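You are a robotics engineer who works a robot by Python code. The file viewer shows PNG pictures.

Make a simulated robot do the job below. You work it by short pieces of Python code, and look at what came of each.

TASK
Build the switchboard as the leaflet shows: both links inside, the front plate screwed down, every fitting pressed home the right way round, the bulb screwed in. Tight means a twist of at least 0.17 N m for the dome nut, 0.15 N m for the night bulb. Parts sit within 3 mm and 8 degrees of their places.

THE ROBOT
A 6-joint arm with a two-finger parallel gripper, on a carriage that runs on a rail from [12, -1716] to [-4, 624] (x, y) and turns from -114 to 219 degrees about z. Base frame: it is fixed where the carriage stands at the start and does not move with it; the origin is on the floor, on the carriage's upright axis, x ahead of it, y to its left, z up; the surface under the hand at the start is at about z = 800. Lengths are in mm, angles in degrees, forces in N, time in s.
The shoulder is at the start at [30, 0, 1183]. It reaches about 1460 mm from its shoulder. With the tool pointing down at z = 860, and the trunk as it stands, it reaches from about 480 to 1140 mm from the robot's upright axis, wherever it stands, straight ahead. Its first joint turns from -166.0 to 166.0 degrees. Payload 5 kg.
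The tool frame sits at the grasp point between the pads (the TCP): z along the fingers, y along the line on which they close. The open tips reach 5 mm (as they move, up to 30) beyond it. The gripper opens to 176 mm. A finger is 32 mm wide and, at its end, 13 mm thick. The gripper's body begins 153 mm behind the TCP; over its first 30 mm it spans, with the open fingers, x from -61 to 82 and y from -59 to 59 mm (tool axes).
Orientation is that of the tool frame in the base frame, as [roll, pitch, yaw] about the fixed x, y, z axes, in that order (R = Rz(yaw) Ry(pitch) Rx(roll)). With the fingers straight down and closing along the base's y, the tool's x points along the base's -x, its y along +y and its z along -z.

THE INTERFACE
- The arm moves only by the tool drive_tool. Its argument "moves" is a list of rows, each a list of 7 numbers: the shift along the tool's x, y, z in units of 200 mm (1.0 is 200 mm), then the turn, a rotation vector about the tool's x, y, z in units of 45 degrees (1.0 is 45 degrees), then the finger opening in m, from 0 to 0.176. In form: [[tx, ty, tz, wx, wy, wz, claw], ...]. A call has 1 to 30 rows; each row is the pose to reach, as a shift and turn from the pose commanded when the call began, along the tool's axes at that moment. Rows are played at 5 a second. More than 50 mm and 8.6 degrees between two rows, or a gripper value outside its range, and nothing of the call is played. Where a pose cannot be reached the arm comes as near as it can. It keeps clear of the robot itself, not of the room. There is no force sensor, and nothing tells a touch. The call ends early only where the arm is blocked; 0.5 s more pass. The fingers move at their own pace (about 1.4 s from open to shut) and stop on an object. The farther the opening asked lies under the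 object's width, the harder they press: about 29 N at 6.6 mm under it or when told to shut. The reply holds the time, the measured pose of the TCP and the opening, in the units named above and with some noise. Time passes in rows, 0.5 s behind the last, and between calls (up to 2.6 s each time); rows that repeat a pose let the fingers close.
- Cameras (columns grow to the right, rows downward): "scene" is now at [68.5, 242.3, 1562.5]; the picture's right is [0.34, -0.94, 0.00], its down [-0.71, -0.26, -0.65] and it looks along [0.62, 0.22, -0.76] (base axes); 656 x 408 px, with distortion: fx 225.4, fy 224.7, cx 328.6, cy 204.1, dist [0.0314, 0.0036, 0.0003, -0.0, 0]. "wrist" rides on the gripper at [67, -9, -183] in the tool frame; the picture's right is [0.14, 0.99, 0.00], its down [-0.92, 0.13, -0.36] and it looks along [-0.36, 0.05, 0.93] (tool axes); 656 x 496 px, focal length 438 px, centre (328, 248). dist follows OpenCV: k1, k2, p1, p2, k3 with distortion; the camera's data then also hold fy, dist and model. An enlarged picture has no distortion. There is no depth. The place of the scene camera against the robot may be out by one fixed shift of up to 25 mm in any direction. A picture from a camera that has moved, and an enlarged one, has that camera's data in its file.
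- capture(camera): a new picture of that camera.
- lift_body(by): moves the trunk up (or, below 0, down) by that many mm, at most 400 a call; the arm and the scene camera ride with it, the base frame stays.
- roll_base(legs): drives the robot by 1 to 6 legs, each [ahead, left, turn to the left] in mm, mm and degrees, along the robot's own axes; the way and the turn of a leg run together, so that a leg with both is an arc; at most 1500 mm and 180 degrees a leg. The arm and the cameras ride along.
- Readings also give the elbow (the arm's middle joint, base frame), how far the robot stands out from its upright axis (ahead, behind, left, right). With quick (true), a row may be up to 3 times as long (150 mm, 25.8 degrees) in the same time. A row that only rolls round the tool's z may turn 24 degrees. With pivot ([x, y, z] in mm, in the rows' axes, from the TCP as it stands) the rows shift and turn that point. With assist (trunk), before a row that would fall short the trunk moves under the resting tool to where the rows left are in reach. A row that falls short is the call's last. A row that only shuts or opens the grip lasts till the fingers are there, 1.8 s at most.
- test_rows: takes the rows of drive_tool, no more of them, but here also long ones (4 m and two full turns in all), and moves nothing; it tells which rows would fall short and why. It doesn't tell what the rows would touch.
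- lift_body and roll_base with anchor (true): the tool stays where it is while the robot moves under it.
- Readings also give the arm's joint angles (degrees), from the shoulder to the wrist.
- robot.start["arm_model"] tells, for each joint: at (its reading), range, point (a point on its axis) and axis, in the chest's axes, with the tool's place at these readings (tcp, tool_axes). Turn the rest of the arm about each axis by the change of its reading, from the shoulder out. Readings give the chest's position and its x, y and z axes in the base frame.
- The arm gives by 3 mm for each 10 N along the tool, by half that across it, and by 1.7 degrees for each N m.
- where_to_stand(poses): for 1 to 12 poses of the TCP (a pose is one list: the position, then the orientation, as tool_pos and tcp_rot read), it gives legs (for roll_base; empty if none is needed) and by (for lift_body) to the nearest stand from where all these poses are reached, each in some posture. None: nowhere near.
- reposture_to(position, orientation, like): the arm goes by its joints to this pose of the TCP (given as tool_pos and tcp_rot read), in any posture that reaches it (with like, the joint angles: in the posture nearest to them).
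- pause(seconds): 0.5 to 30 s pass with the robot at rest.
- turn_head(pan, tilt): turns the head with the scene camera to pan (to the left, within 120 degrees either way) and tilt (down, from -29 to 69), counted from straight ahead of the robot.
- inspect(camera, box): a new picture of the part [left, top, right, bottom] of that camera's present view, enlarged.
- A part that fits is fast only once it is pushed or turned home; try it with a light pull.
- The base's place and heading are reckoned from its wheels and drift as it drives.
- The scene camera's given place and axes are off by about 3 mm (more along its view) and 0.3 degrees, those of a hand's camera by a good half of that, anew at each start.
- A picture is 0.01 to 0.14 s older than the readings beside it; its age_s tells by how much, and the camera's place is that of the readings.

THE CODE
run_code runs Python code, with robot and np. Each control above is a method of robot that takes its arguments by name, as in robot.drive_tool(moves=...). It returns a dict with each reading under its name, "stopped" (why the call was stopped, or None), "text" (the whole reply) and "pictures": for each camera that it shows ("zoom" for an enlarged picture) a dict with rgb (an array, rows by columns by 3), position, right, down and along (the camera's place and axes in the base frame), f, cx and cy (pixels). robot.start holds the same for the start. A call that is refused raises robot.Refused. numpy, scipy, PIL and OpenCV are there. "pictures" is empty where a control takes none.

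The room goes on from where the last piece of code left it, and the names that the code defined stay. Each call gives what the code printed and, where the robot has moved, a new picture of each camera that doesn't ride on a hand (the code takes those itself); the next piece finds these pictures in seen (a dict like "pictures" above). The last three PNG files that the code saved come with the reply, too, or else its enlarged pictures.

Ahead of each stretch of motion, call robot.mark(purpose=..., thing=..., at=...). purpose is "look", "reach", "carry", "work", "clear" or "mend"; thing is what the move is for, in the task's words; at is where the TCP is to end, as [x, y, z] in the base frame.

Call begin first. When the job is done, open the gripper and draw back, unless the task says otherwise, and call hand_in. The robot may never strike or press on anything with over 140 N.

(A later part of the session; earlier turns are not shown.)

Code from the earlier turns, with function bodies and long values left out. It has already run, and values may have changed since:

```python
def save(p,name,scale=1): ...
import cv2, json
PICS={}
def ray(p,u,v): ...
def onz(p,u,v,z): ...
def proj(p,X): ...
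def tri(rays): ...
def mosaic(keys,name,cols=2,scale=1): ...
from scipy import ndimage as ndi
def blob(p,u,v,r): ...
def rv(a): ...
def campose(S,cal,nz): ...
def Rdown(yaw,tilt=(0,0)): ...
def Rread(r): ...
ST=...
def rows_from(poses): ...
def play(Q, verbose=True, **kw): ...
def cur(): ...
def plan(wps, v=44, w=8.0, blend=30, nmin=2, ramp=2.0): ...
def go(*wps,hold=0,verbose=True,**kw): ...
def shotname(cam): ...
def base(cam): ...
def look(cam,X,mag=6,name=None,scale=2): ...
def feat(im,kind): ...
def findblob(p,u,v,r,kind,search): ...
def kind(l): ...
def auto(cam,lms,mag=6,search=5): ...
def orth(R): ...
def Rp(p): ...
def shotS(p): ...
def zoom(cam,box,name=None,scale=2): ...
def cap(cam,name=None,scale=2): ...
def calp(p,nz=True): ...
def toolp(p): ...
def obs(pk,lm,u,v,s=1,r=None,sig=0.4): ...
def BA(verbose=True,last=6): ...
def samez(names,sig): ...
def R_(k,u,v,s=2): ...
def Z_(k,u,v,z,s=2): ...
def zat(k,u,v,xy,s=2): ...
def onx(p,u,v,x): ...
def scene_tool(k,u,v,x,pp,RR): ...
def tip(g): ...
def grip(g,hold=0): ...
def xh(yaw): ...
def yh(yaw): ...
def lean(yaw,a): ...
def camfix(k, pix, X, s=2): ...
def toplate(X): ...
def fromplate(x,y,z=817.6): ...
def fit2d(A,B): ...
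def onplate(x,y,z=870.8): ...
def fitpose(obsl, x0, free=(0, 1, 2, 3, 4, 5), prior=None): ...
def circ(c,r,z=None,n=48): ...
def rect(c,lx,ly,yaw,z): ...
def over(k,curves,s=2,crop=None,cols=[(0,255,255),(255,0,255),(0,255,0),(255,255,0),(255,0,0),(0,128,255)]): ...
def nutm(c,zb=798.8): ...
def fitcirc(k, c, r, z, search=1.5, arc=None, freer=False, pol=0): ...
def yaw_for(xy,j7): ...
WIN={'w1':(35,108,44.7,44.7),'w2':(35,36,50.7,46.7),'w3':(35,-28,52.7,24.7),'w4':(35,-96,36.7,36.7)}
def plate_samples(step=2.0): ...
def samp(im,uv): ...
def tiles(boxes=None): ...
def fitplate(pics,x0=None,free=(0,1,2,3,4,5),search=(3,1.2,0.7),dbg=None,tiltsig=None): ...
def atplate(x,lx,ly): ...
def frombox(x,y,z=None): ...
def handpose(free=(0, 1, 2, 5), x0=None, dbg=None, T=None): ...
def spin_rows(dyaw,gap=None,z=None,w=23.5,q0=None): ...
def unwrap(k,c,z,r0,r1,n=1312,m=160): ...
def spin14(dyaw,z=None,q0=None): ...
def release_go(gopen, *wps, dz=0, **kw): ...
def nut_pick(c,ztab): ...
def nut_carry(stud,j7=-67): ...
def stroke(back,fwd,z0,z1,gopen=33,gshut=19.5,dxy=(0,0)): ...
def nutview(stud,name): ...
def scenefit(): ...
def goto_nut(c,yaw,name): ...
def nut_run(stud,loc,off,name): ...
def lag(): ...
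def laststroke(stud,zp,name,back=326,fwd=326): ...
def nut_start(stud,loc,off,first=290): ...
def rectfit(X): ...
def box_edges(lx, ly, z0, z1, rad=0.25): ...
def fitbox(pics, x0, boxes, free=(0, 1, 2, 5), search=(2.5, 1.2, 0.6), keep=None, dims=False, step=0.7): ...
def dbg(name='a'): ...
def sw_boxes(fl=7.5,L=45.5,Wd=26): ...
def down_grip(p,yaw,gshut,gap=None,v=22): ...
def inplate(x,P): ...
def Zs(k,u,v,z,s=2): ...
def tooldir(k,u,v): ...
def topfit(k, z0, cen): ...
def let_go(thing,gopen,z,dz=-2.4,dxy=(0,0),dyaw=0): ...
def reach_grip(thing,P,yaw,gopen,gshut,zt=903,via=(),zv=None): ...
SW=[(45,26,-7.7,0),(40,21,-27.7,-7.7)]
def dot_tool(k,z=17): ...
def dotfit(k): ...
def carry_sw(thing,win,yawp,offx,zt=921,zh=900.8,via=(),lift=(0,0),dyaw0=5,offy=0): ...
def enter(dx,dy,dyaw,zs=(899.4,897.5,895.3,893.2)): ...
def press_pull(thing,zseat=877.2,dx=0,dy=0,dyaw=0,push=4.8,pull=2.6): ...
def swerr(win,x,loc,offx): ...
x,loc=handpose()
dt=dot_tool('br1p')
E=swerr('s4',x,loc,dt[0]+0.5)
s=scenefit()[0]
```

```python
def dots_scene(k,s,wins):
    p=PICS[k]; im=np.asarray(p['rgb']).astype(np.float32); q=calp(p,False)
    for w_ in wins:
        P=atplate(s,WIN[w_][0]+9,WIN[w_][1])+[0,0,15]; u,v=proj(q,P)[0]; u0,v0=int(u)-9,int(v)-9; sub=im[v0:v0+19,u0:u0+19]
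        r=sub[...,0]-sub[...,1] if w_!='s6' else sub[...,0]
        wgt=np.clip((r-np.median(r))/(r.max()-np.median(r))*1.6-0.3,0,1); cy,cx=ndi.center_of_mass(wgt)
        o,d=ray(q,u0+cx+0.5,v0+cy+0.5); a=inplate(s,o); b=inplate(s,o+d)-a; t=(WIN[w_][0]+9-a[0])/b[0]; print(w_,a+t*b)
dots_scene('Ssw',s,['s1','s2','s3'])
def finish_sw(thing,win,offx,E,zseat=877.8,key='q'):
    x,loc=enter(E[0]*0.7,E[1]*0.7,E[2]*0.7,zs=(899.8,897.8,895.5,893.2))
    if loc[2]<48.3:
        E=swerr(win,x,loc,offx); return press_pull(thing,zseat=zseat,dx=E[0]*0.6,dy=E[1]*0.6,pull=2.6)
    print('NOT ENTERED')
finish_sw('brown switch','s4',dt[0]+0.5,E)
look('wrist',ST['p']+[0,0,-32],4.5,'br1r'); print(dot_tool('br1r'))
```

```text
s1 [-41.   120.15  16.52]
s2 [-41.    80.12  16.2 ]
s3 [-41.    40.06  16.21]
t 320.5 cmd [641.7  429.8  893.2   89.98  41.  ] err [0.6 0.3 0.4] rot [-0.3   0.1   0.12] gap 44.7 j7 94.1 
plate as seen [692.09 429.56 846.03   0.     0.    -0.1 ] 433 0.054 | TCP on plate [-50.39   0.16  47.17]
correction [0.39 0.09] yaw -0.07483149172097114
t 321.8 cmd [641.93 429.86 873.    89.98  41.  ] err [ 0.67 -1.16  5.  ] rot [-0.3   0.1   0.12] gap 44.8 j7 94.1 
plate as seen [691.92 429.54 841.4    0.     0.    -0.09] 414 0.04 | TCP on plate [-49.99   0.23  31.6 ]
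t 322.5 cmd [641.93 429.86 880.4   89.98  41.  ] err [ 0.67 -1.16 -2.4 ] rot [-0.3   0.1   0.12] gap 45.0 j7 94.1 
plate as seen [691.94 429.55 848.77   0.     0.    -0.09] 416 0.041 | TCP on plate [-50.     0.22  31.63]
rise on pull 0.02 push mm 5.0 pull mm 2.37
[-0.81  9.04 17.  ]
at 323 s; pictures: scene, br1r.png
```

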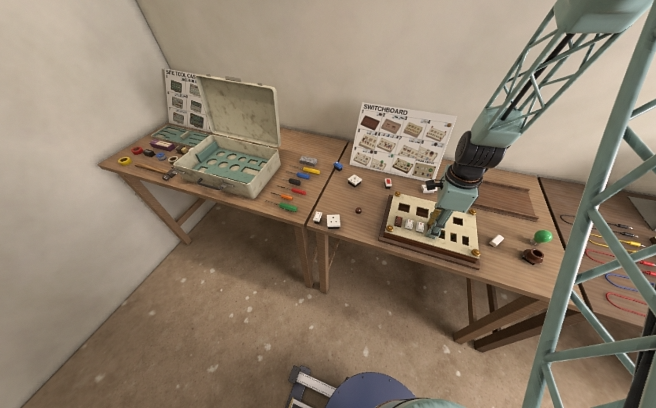

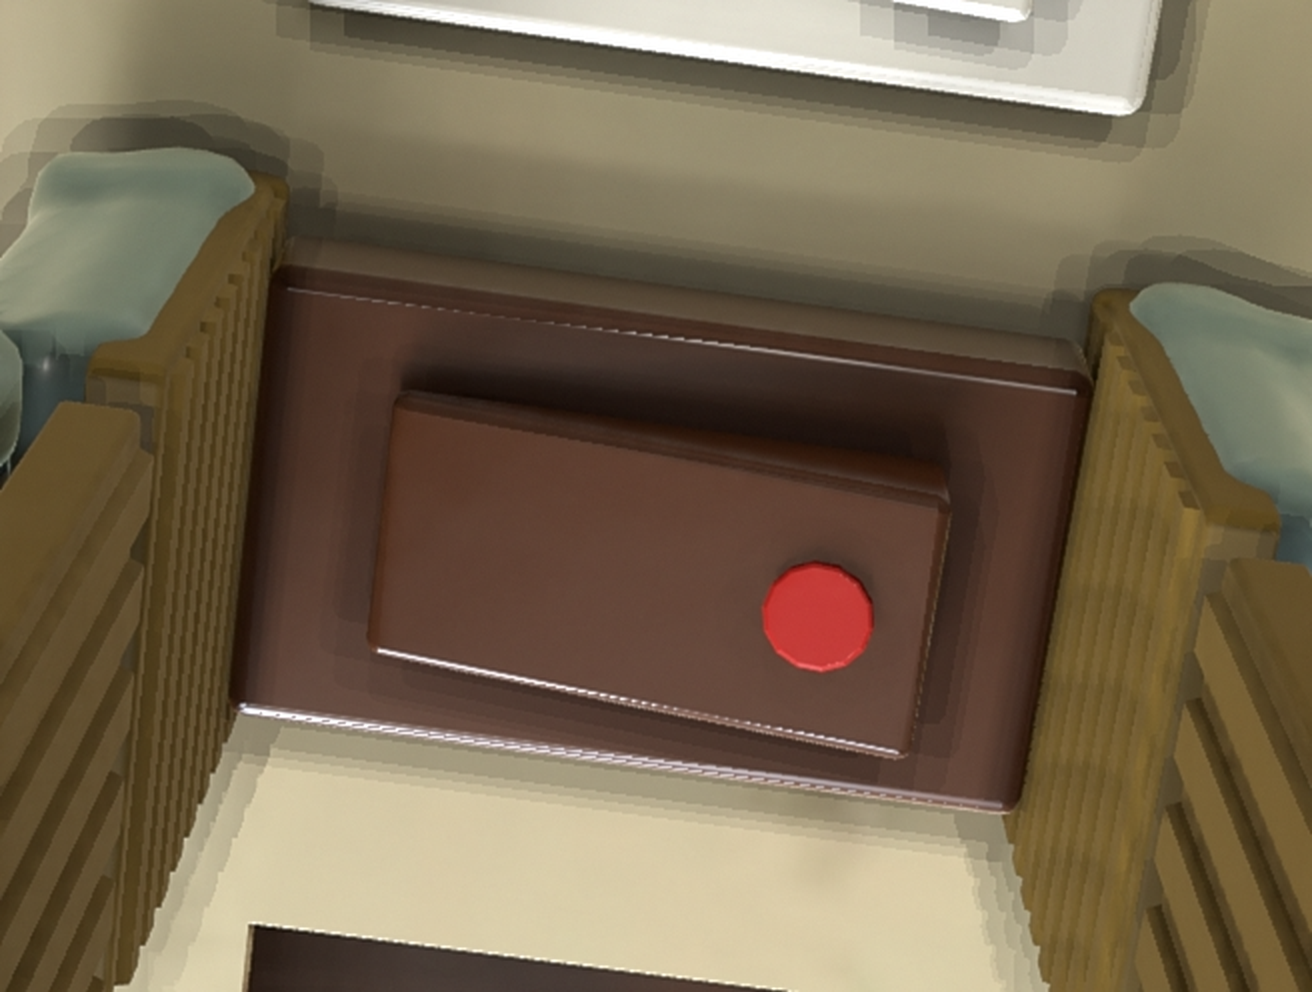

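```python
let_go('brown switch',55,901,dz=-2.2)
reach_grip('white switch',[578.7,860.9,849.0],96.5,57,41,zt=904)
look('wrist',ST['p']+[0,0,-32],4.5,'w2g'); dt=dot_tool('w2g'); print(dt); cap('wrist','w_now');
```

```text
t 324.3 cmd [641.93 429.86 901.    89.98  55.  ] err [0.57 0.74 1.4 ] rot [-0.3   0.1   0.12] gap 55.1 j7 94.1 
t 328.7 cmd [578.7 860.9 849.   96.5  41. ] err [ 0.7 -0.4  0.7] rot [-0.31  0.07 -0.  ] gap 45.4 j7 123.8 
[ 0.7   9.09 17.  ]
at 329 s; pictures: scene, w2g.png, w_now.png
```

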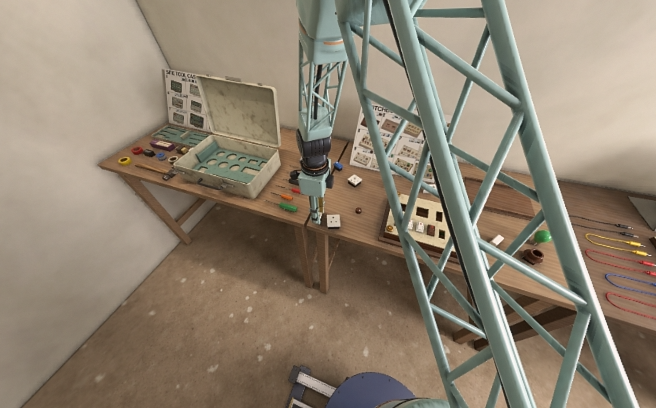

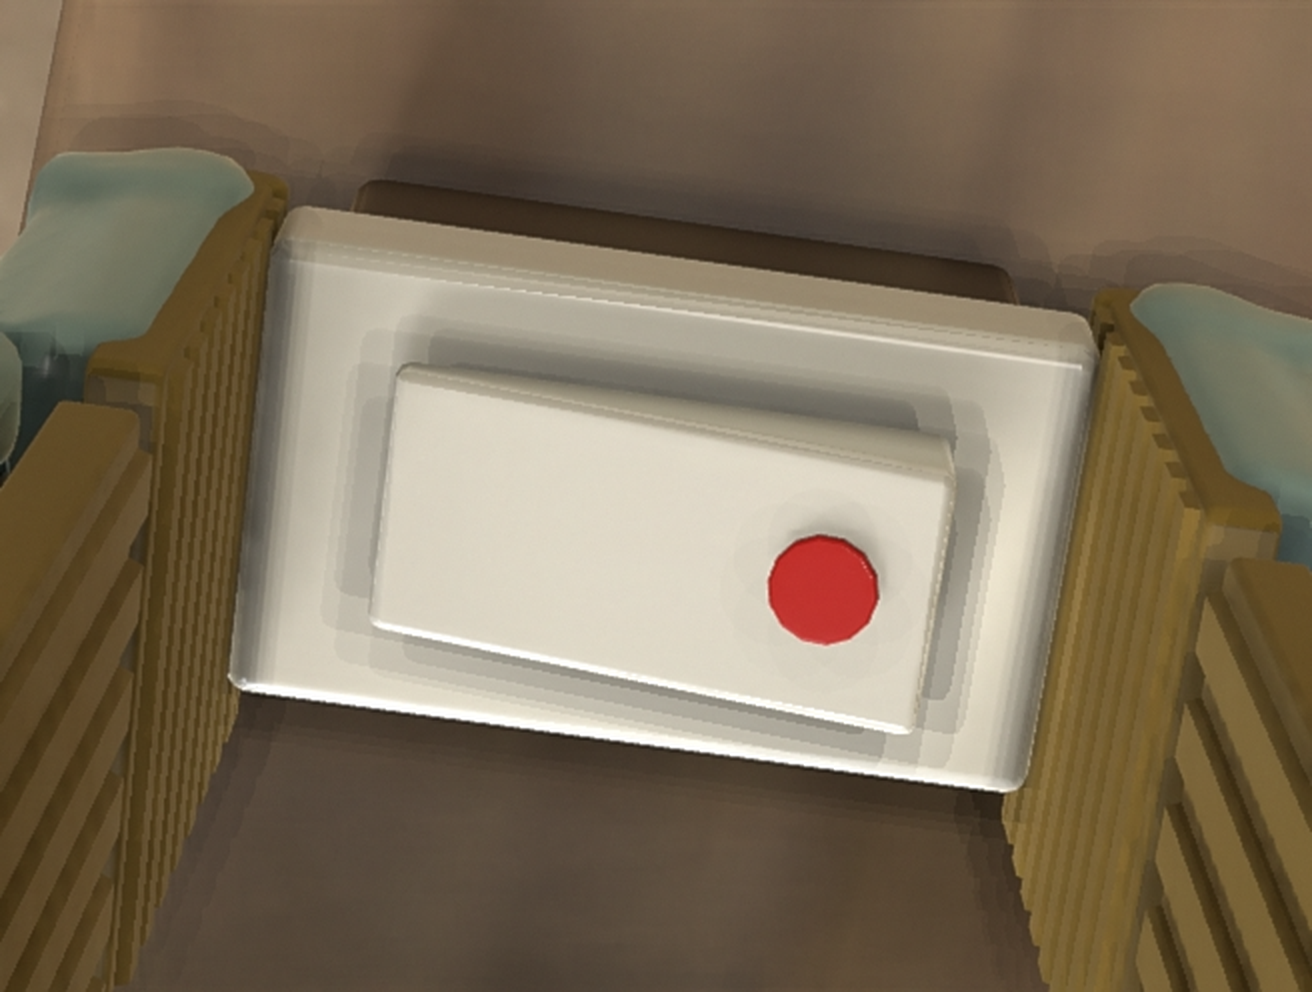

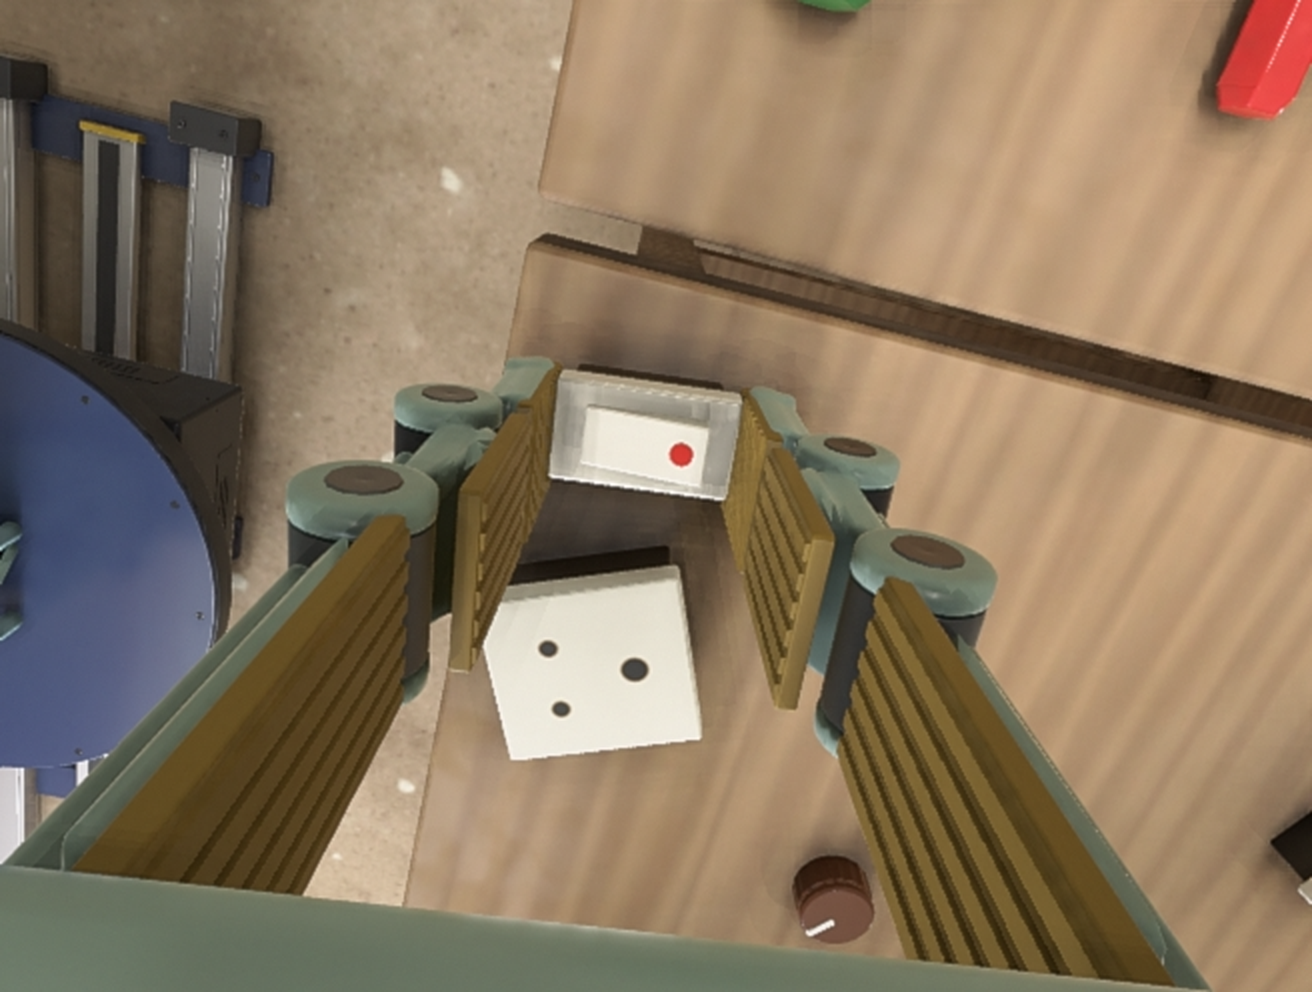

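```python
look('wrist',[581.5,793.2,820],3.6,'Wsock'); look('wrist',[672,708,808],6,'Wknob2')
BOX=np.array([691.8,429.4,846.4])
carry_sw('white switch','s5',90.0,dt[0]+0.6,zt=922,zh=901.0)
x,loc=handpose()
look('wrist',ST['p']+[0,0,-32],4.5,'w2p'); dt=dot_tool('w2p'); print(dt)
E=swerr('s5',x,loc,dt[0]+0.6)
```

```text
t 332.2 cmd [641.86 388.03 901.    90.    41.  ] err [-1.06  0.07  2.  ] rot [ 0.  -0.1  0.2] gap 45.4 j7 89.2 
plate as seen [692.29 429.01 845.39   0.     0.    -0.04] 334 0.056 | TCP on plate [-50.41 -41.01  55.61]
[ 0.74  9.09 17.  ]
correction [ 0.41 -0.33] yaw -0.03843584200437533
at 332 s; pictures: scene, Wsock.png, Wknob2.png, w2p.png
```

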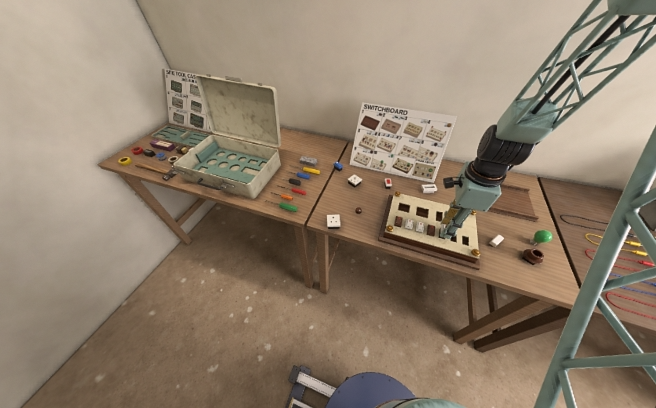

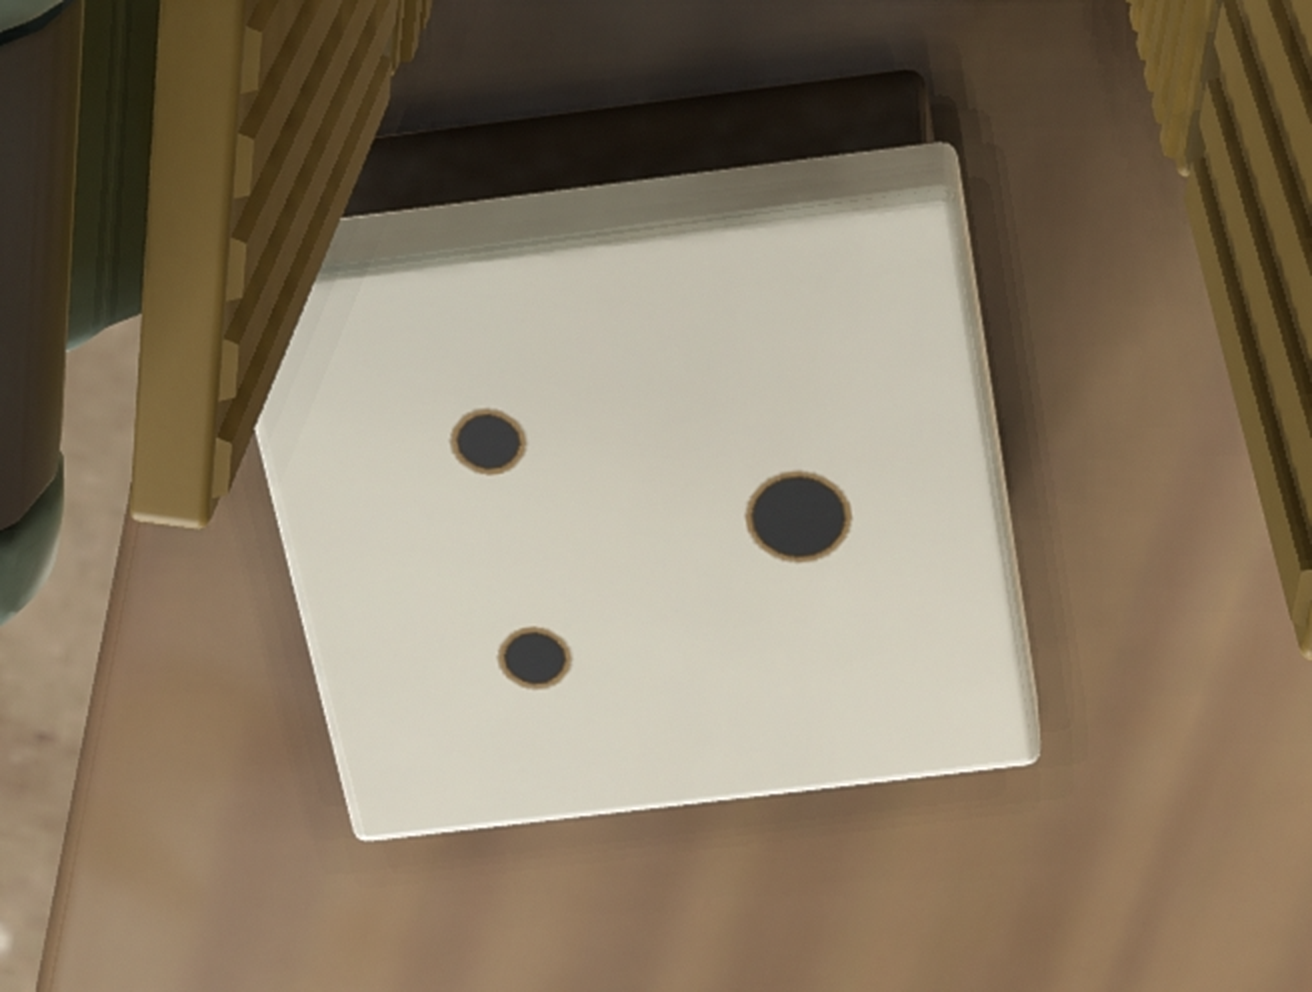

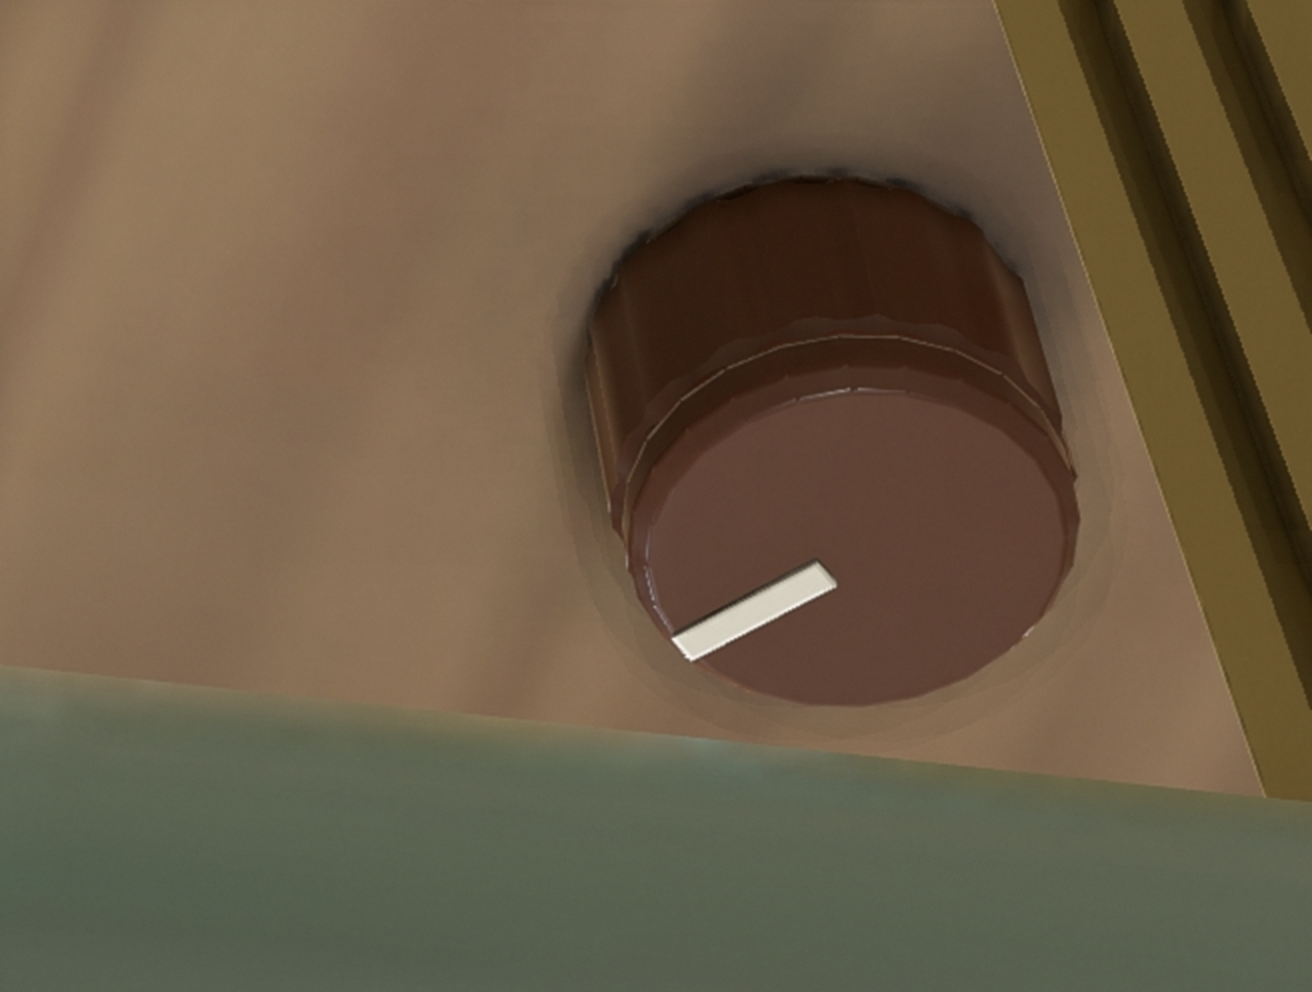

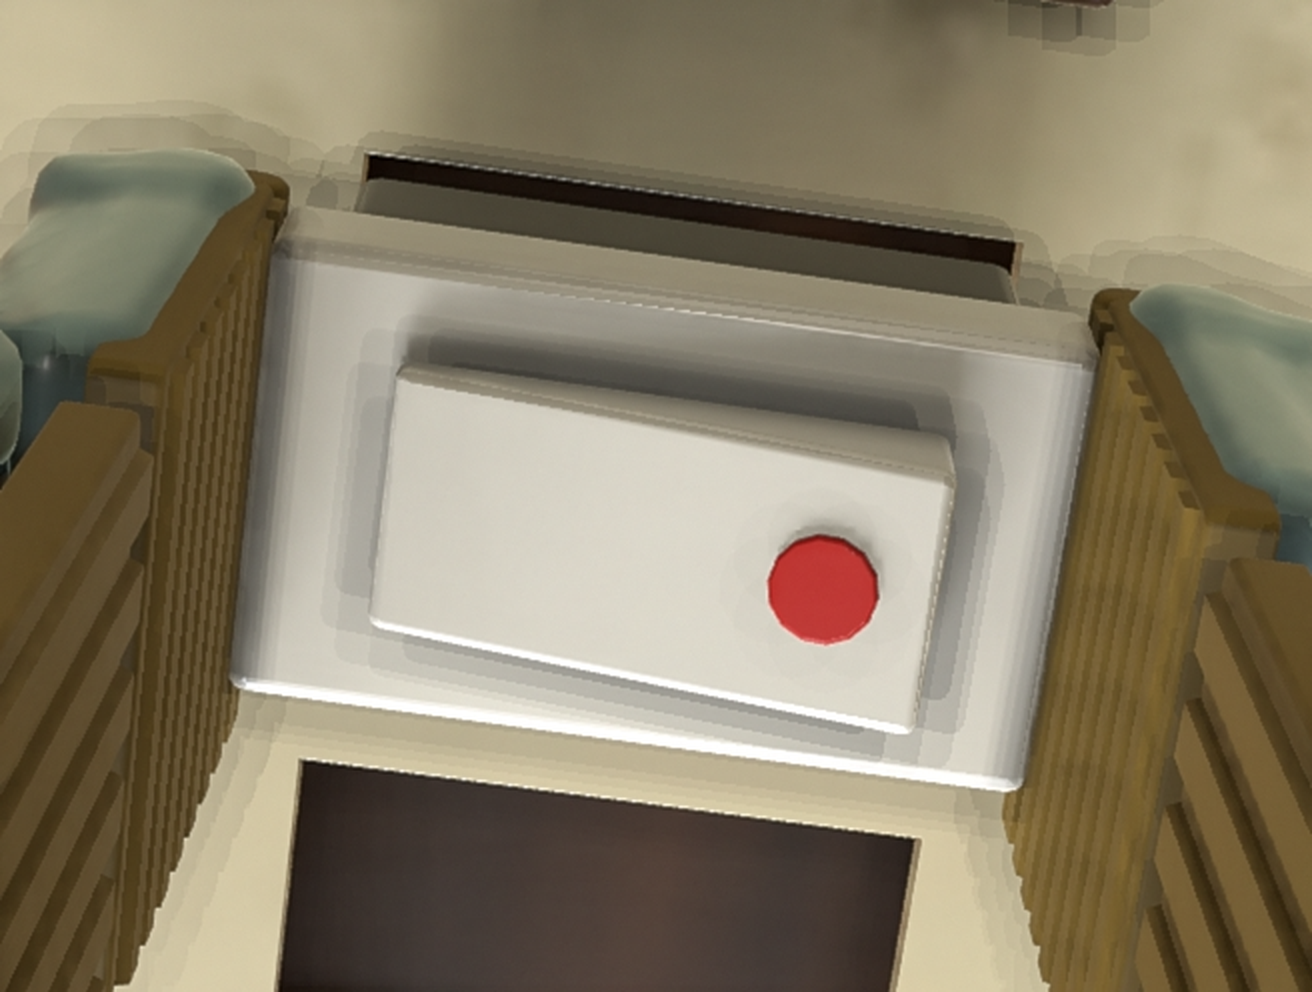

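```python
finish_sw('white switch','s5',dt[0]+0.7,E,zseat=877.0)
look('wrist',ST['p']+[0,0,-32],4.5,'w2r'); print(dot_tool('w2r'))
look('scene',[921.9,886.4,820],6,'Sblue'); print(fitbox(['Sblue'],[921.9,886.4,826.6,0,0,63],SW,free=(0,1,5))); dbg('a')
```

```text
t 333.3 cmd [642.14 387.81 893.2   89.97  41.  ] err [ 0.06 -1.21  1.3 ] rot [ 0.   -0.1   0.23] gap 45.4 j7 89.1 
plate as seen [691.84 428.76 846.15   0.     0.    -0.04] 327 0.052 | TCP on plate [-49.67 -40.99  47.05]
correction [-0.33 -0.45] yaw -0.013227517303278091
t 334.6 cmd [641.94 387.54 872.2   89.97  41.  ] err [0.26 0.46 6.8 ] rot [-0.    0.    0.13] gap 45.4 j7 89.2 
plate as seen [691.93 428.91 840.85   0.     0.     0.01] 321 0.029 | TCP on plate [-49.99 -41.37  31.35]
t 335.2 cmd [641.94 387.54 879.6   89.97  41.  ] err [ 0.16  0.46 -0.6 ] rot [-0.    0.    0.13] gap 45.4 j7 89.1 
plate as seen [691.95 428.89 848.24   0.     0.     0.  ] 319 0.023 | TCP on plate [-50.01 -41.35  31.36]
rise on pull 0.0 push mm 5.55 pull mm 1.84
[ 0.74  9.09 17.  ]
(array([921.52, 886.08, 826.6 ,   0.  ,   0.  ,  62.32]), 229, 0.135)
at 335 s; pictures: scene, w2r.png, Sblue.png, a.png
```

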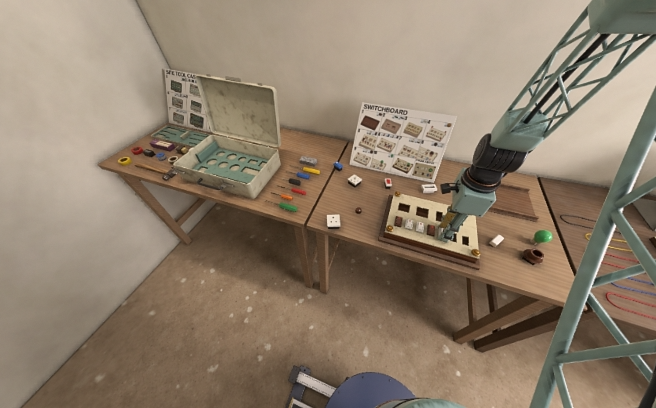

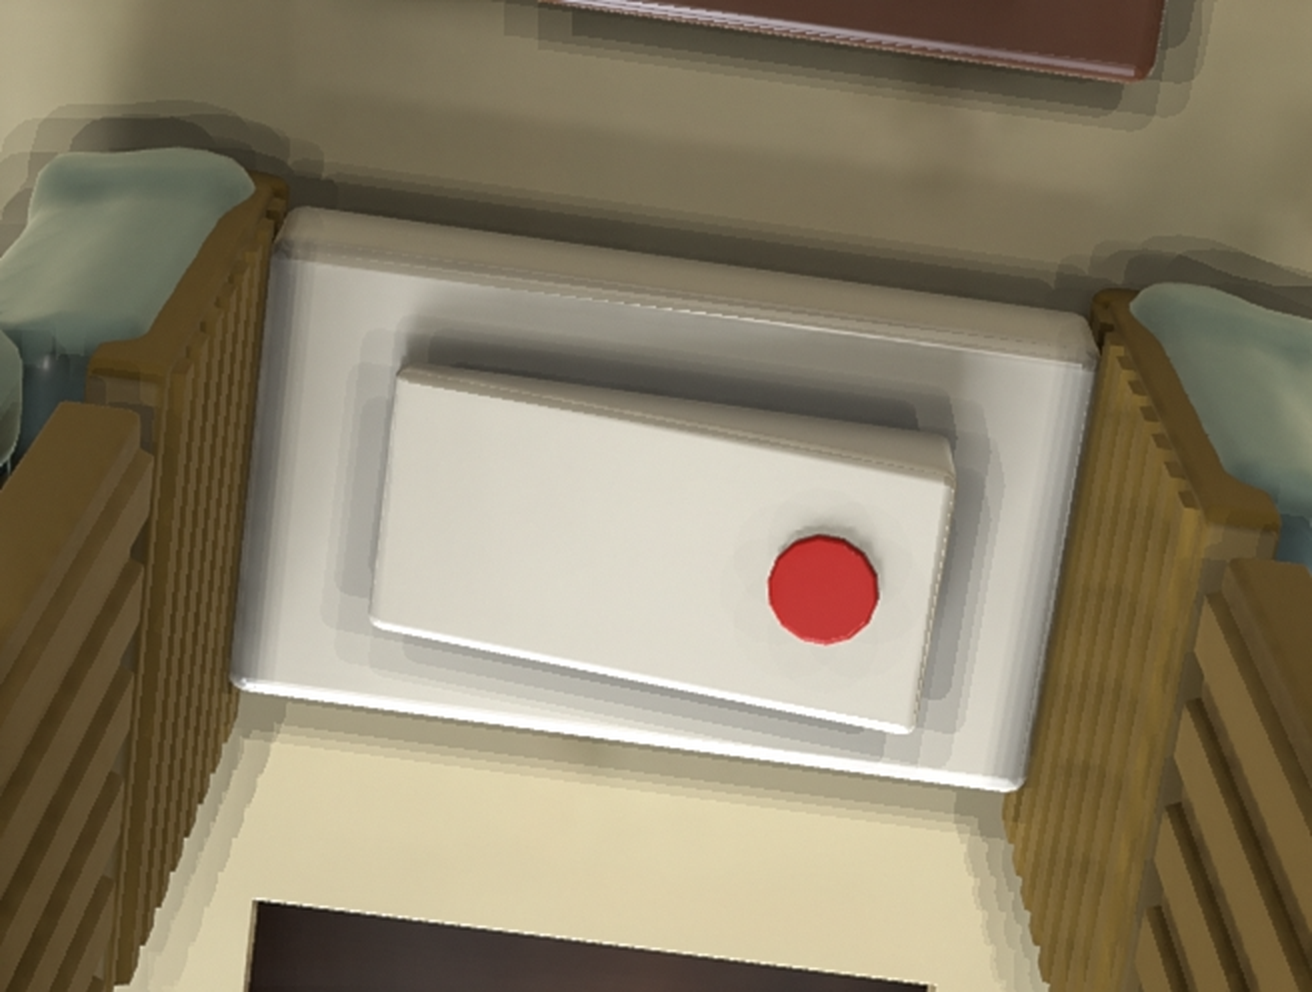

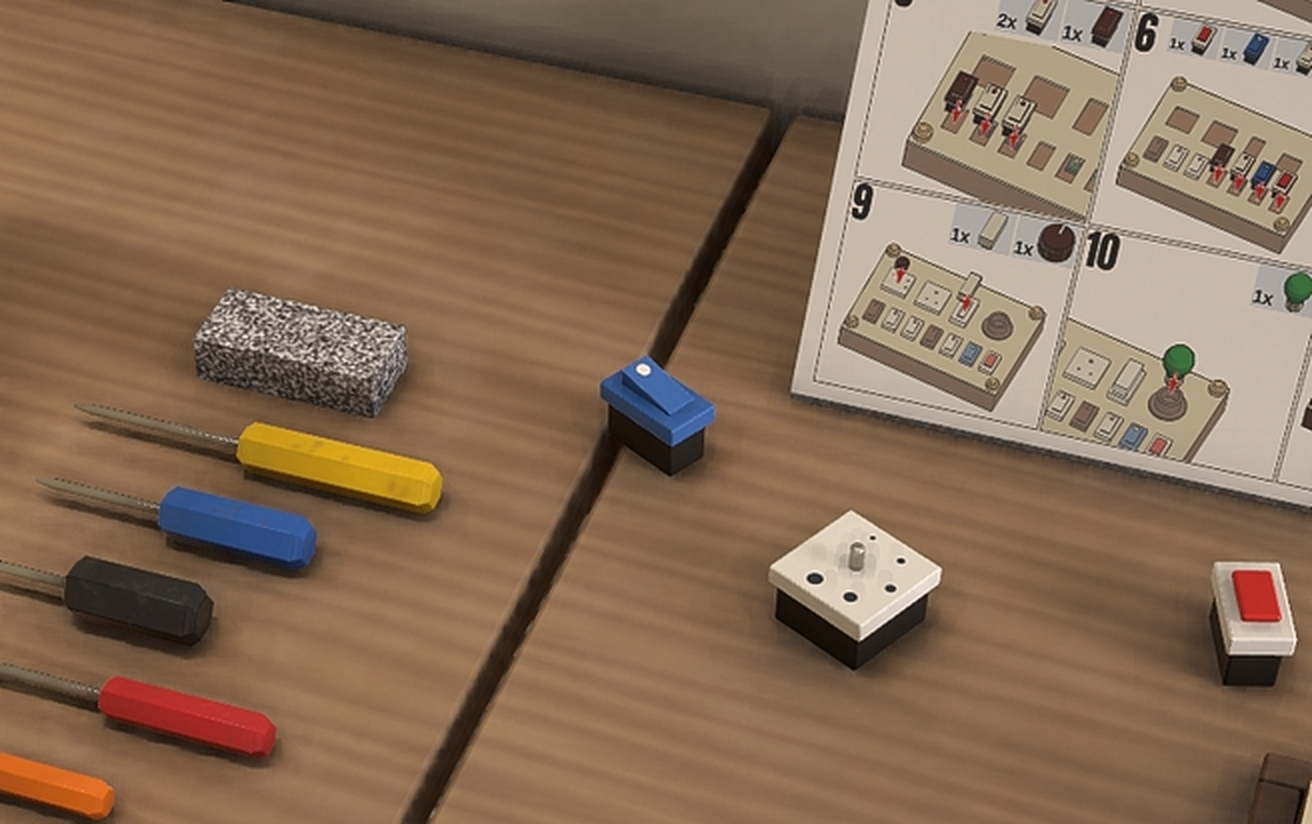

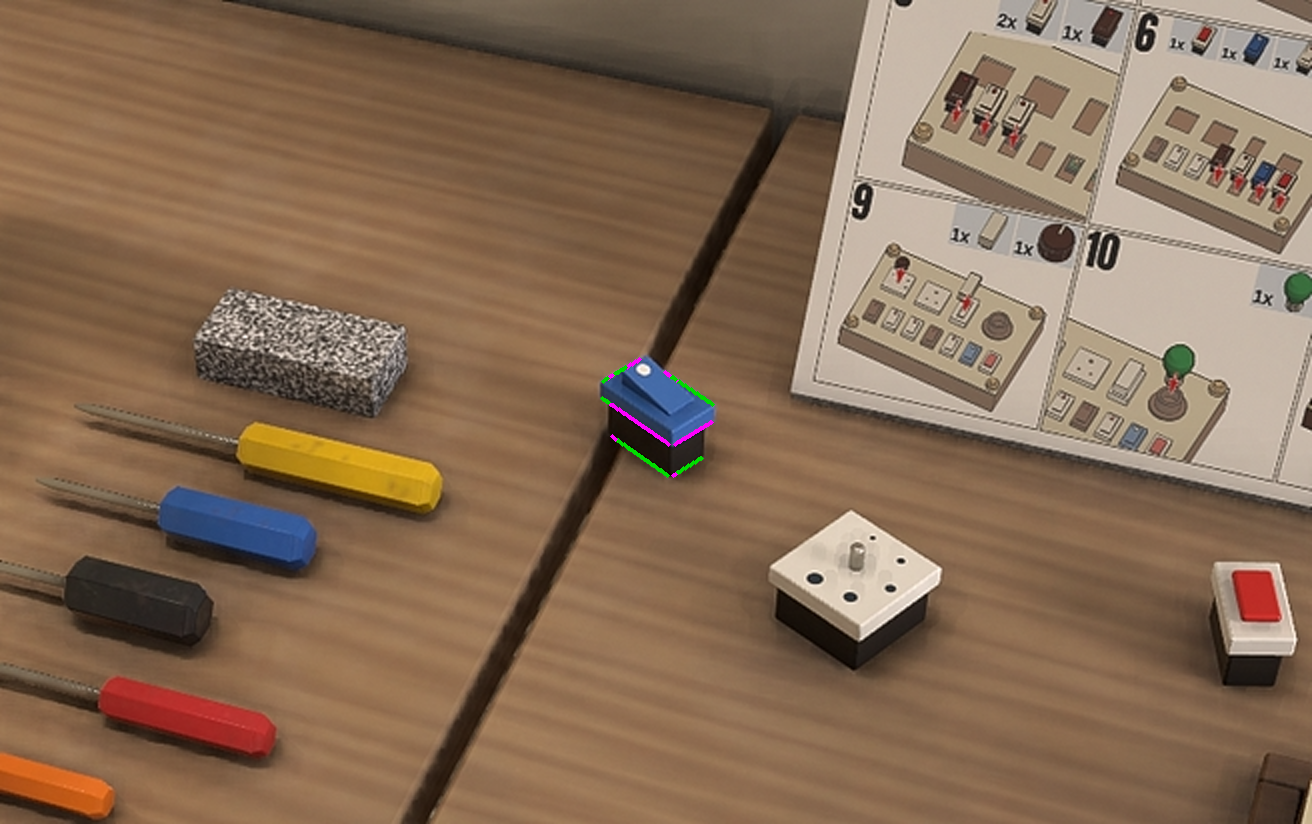

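```python
let_go('white switch',55,901,dz=-1.8)
reach_grip('blue switch',[921.9,886.4,848.8],152.9,57,41,zt=904)
look('wrist',ST['p']+[0,0,-32],4.5,'blg'); cap('wrist','w_now');
def dot_white(k):
    im=np.asarray(PICS[k]['rgb']).astype(np.float32); sub=im[230:360,350:480]; r=sub[...,0]; m=(r>(r.max()+np.median(r))/2).astype(np.uint8)
    n,lab,st,ce=cv2.connectedComponentsWithStats(m); i=1+np.argmax(st[1:,4]); o,d=tooldir(k,ce[i][0]+350.5,ce[i][1]+230.5); return o+d*(17-o[2])/d[2],st[i,4]
dt,a=dot_white('blg'); print(dt,a)
```

```text
t 336.8 cmd [641.94 387.54 901.    89.97  55.  ] err [1.36 0.46 1.1 ] rot [ 0.   -0.1   0.13] gap 55.3 j7 89.1 
t 341.6 cmd [921.9 886.4 848.8 152.9  41. ] err [ 0.5 -0.5  1. ] rot [0.05 0.09 0.1 ] gap 44.5 j7 55.6 
[-0.96  9.11 17.  ] 2315
at 342 s; pictures: scene, blg.png, w_now.png
```

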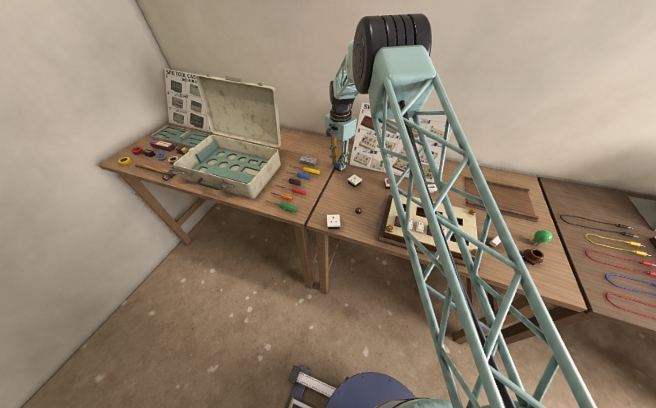

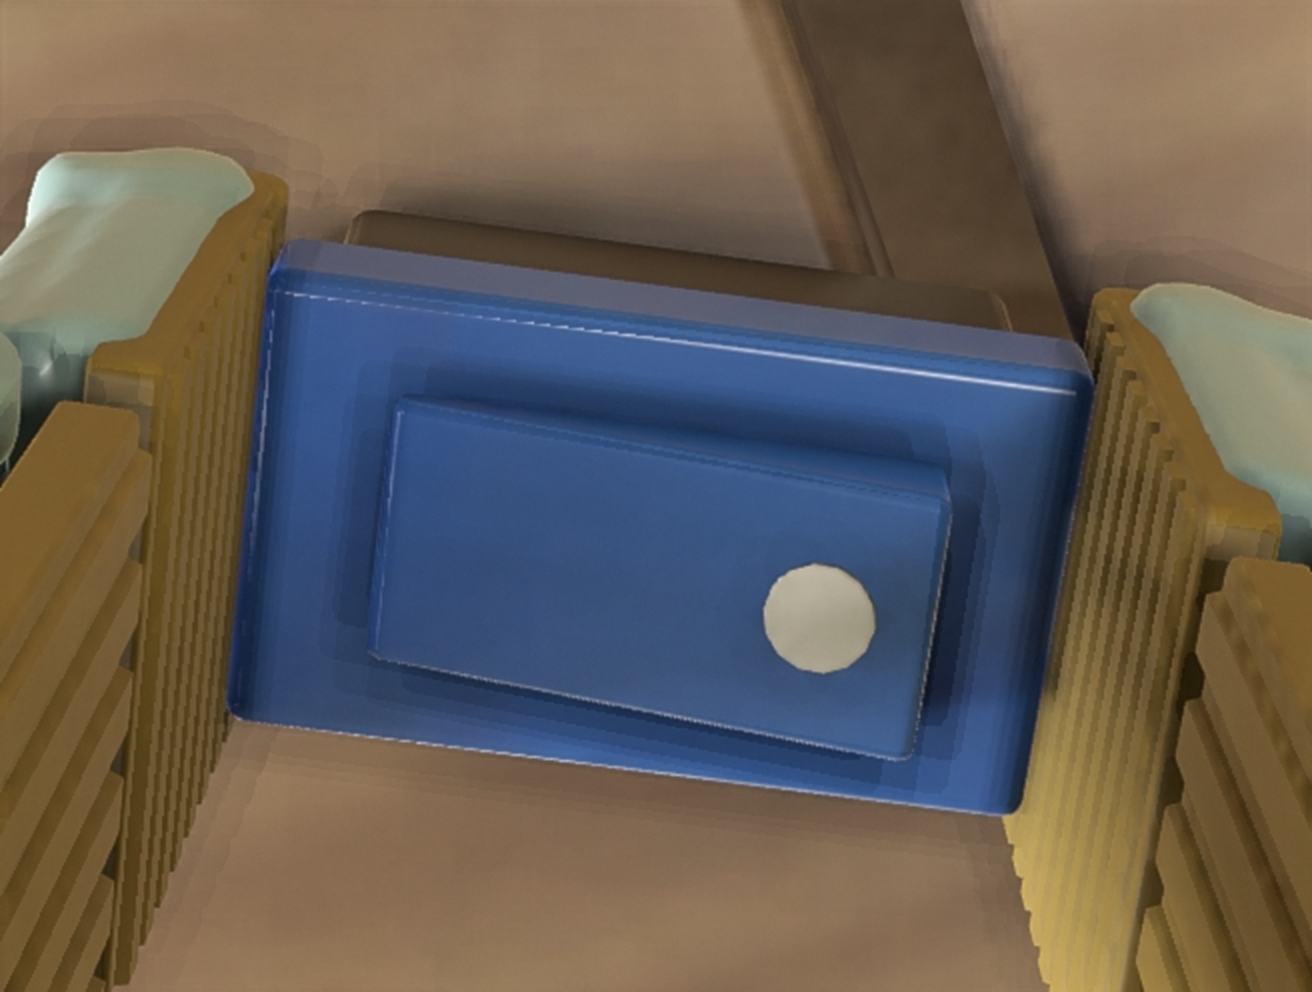

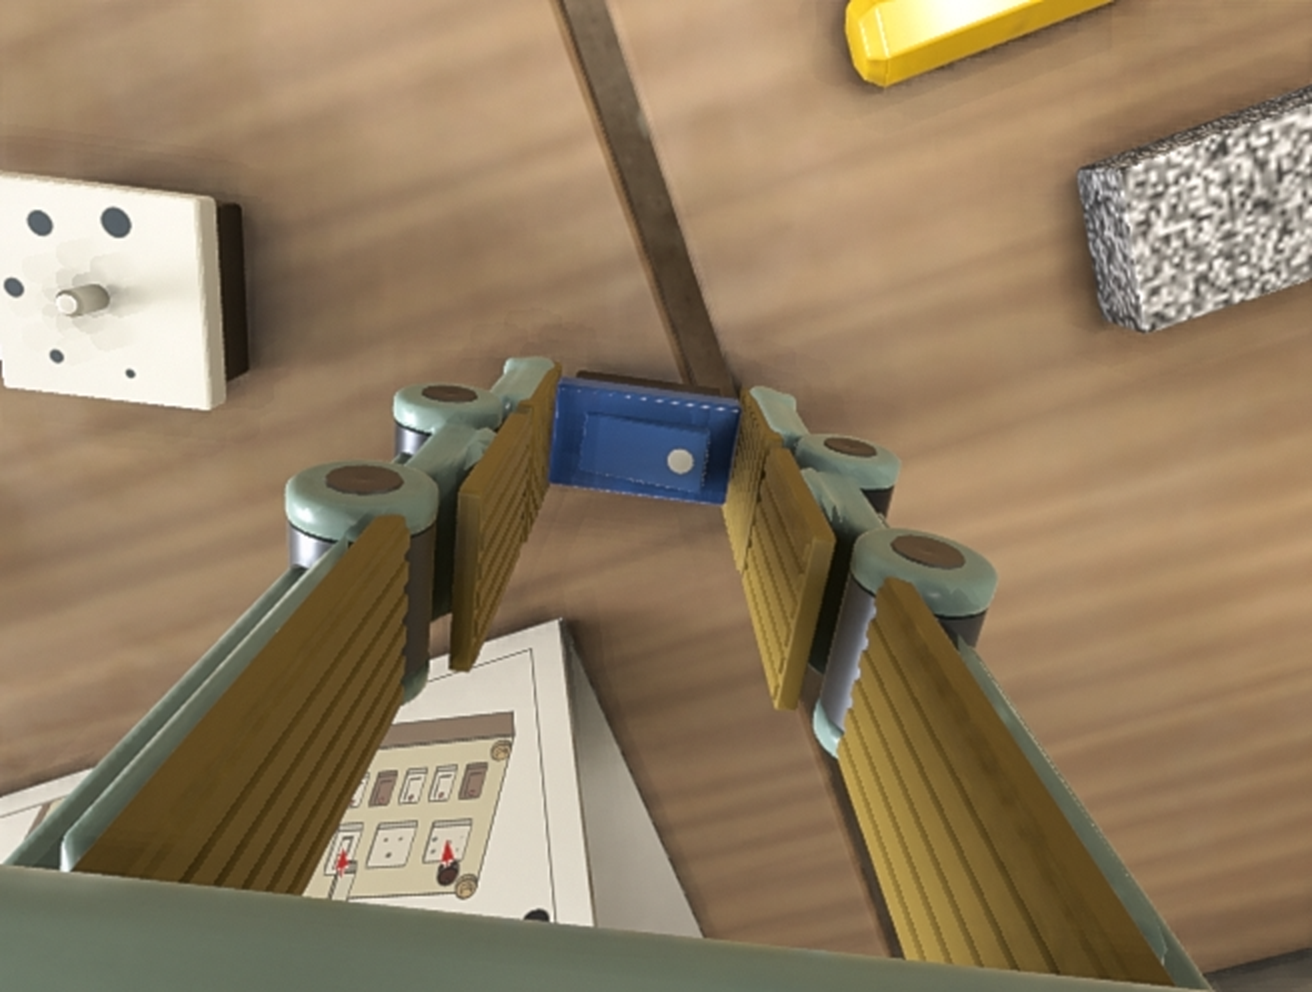

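```python
zoom('wrist',[0,110,110,193],'Wspin'); zoom('wrist',[0,70,160,215],'Wreg2'); zoom('wrist',[160,370,270,453],'Wl9')
save(PICS['Wspin'],'a.png',2); save(PICS['Wreg2'],'b.png',2); save(PICS['Wl9'],'c.png',2)
```

```text
at 342 s; pictures: a.png, b.png, c.png
```

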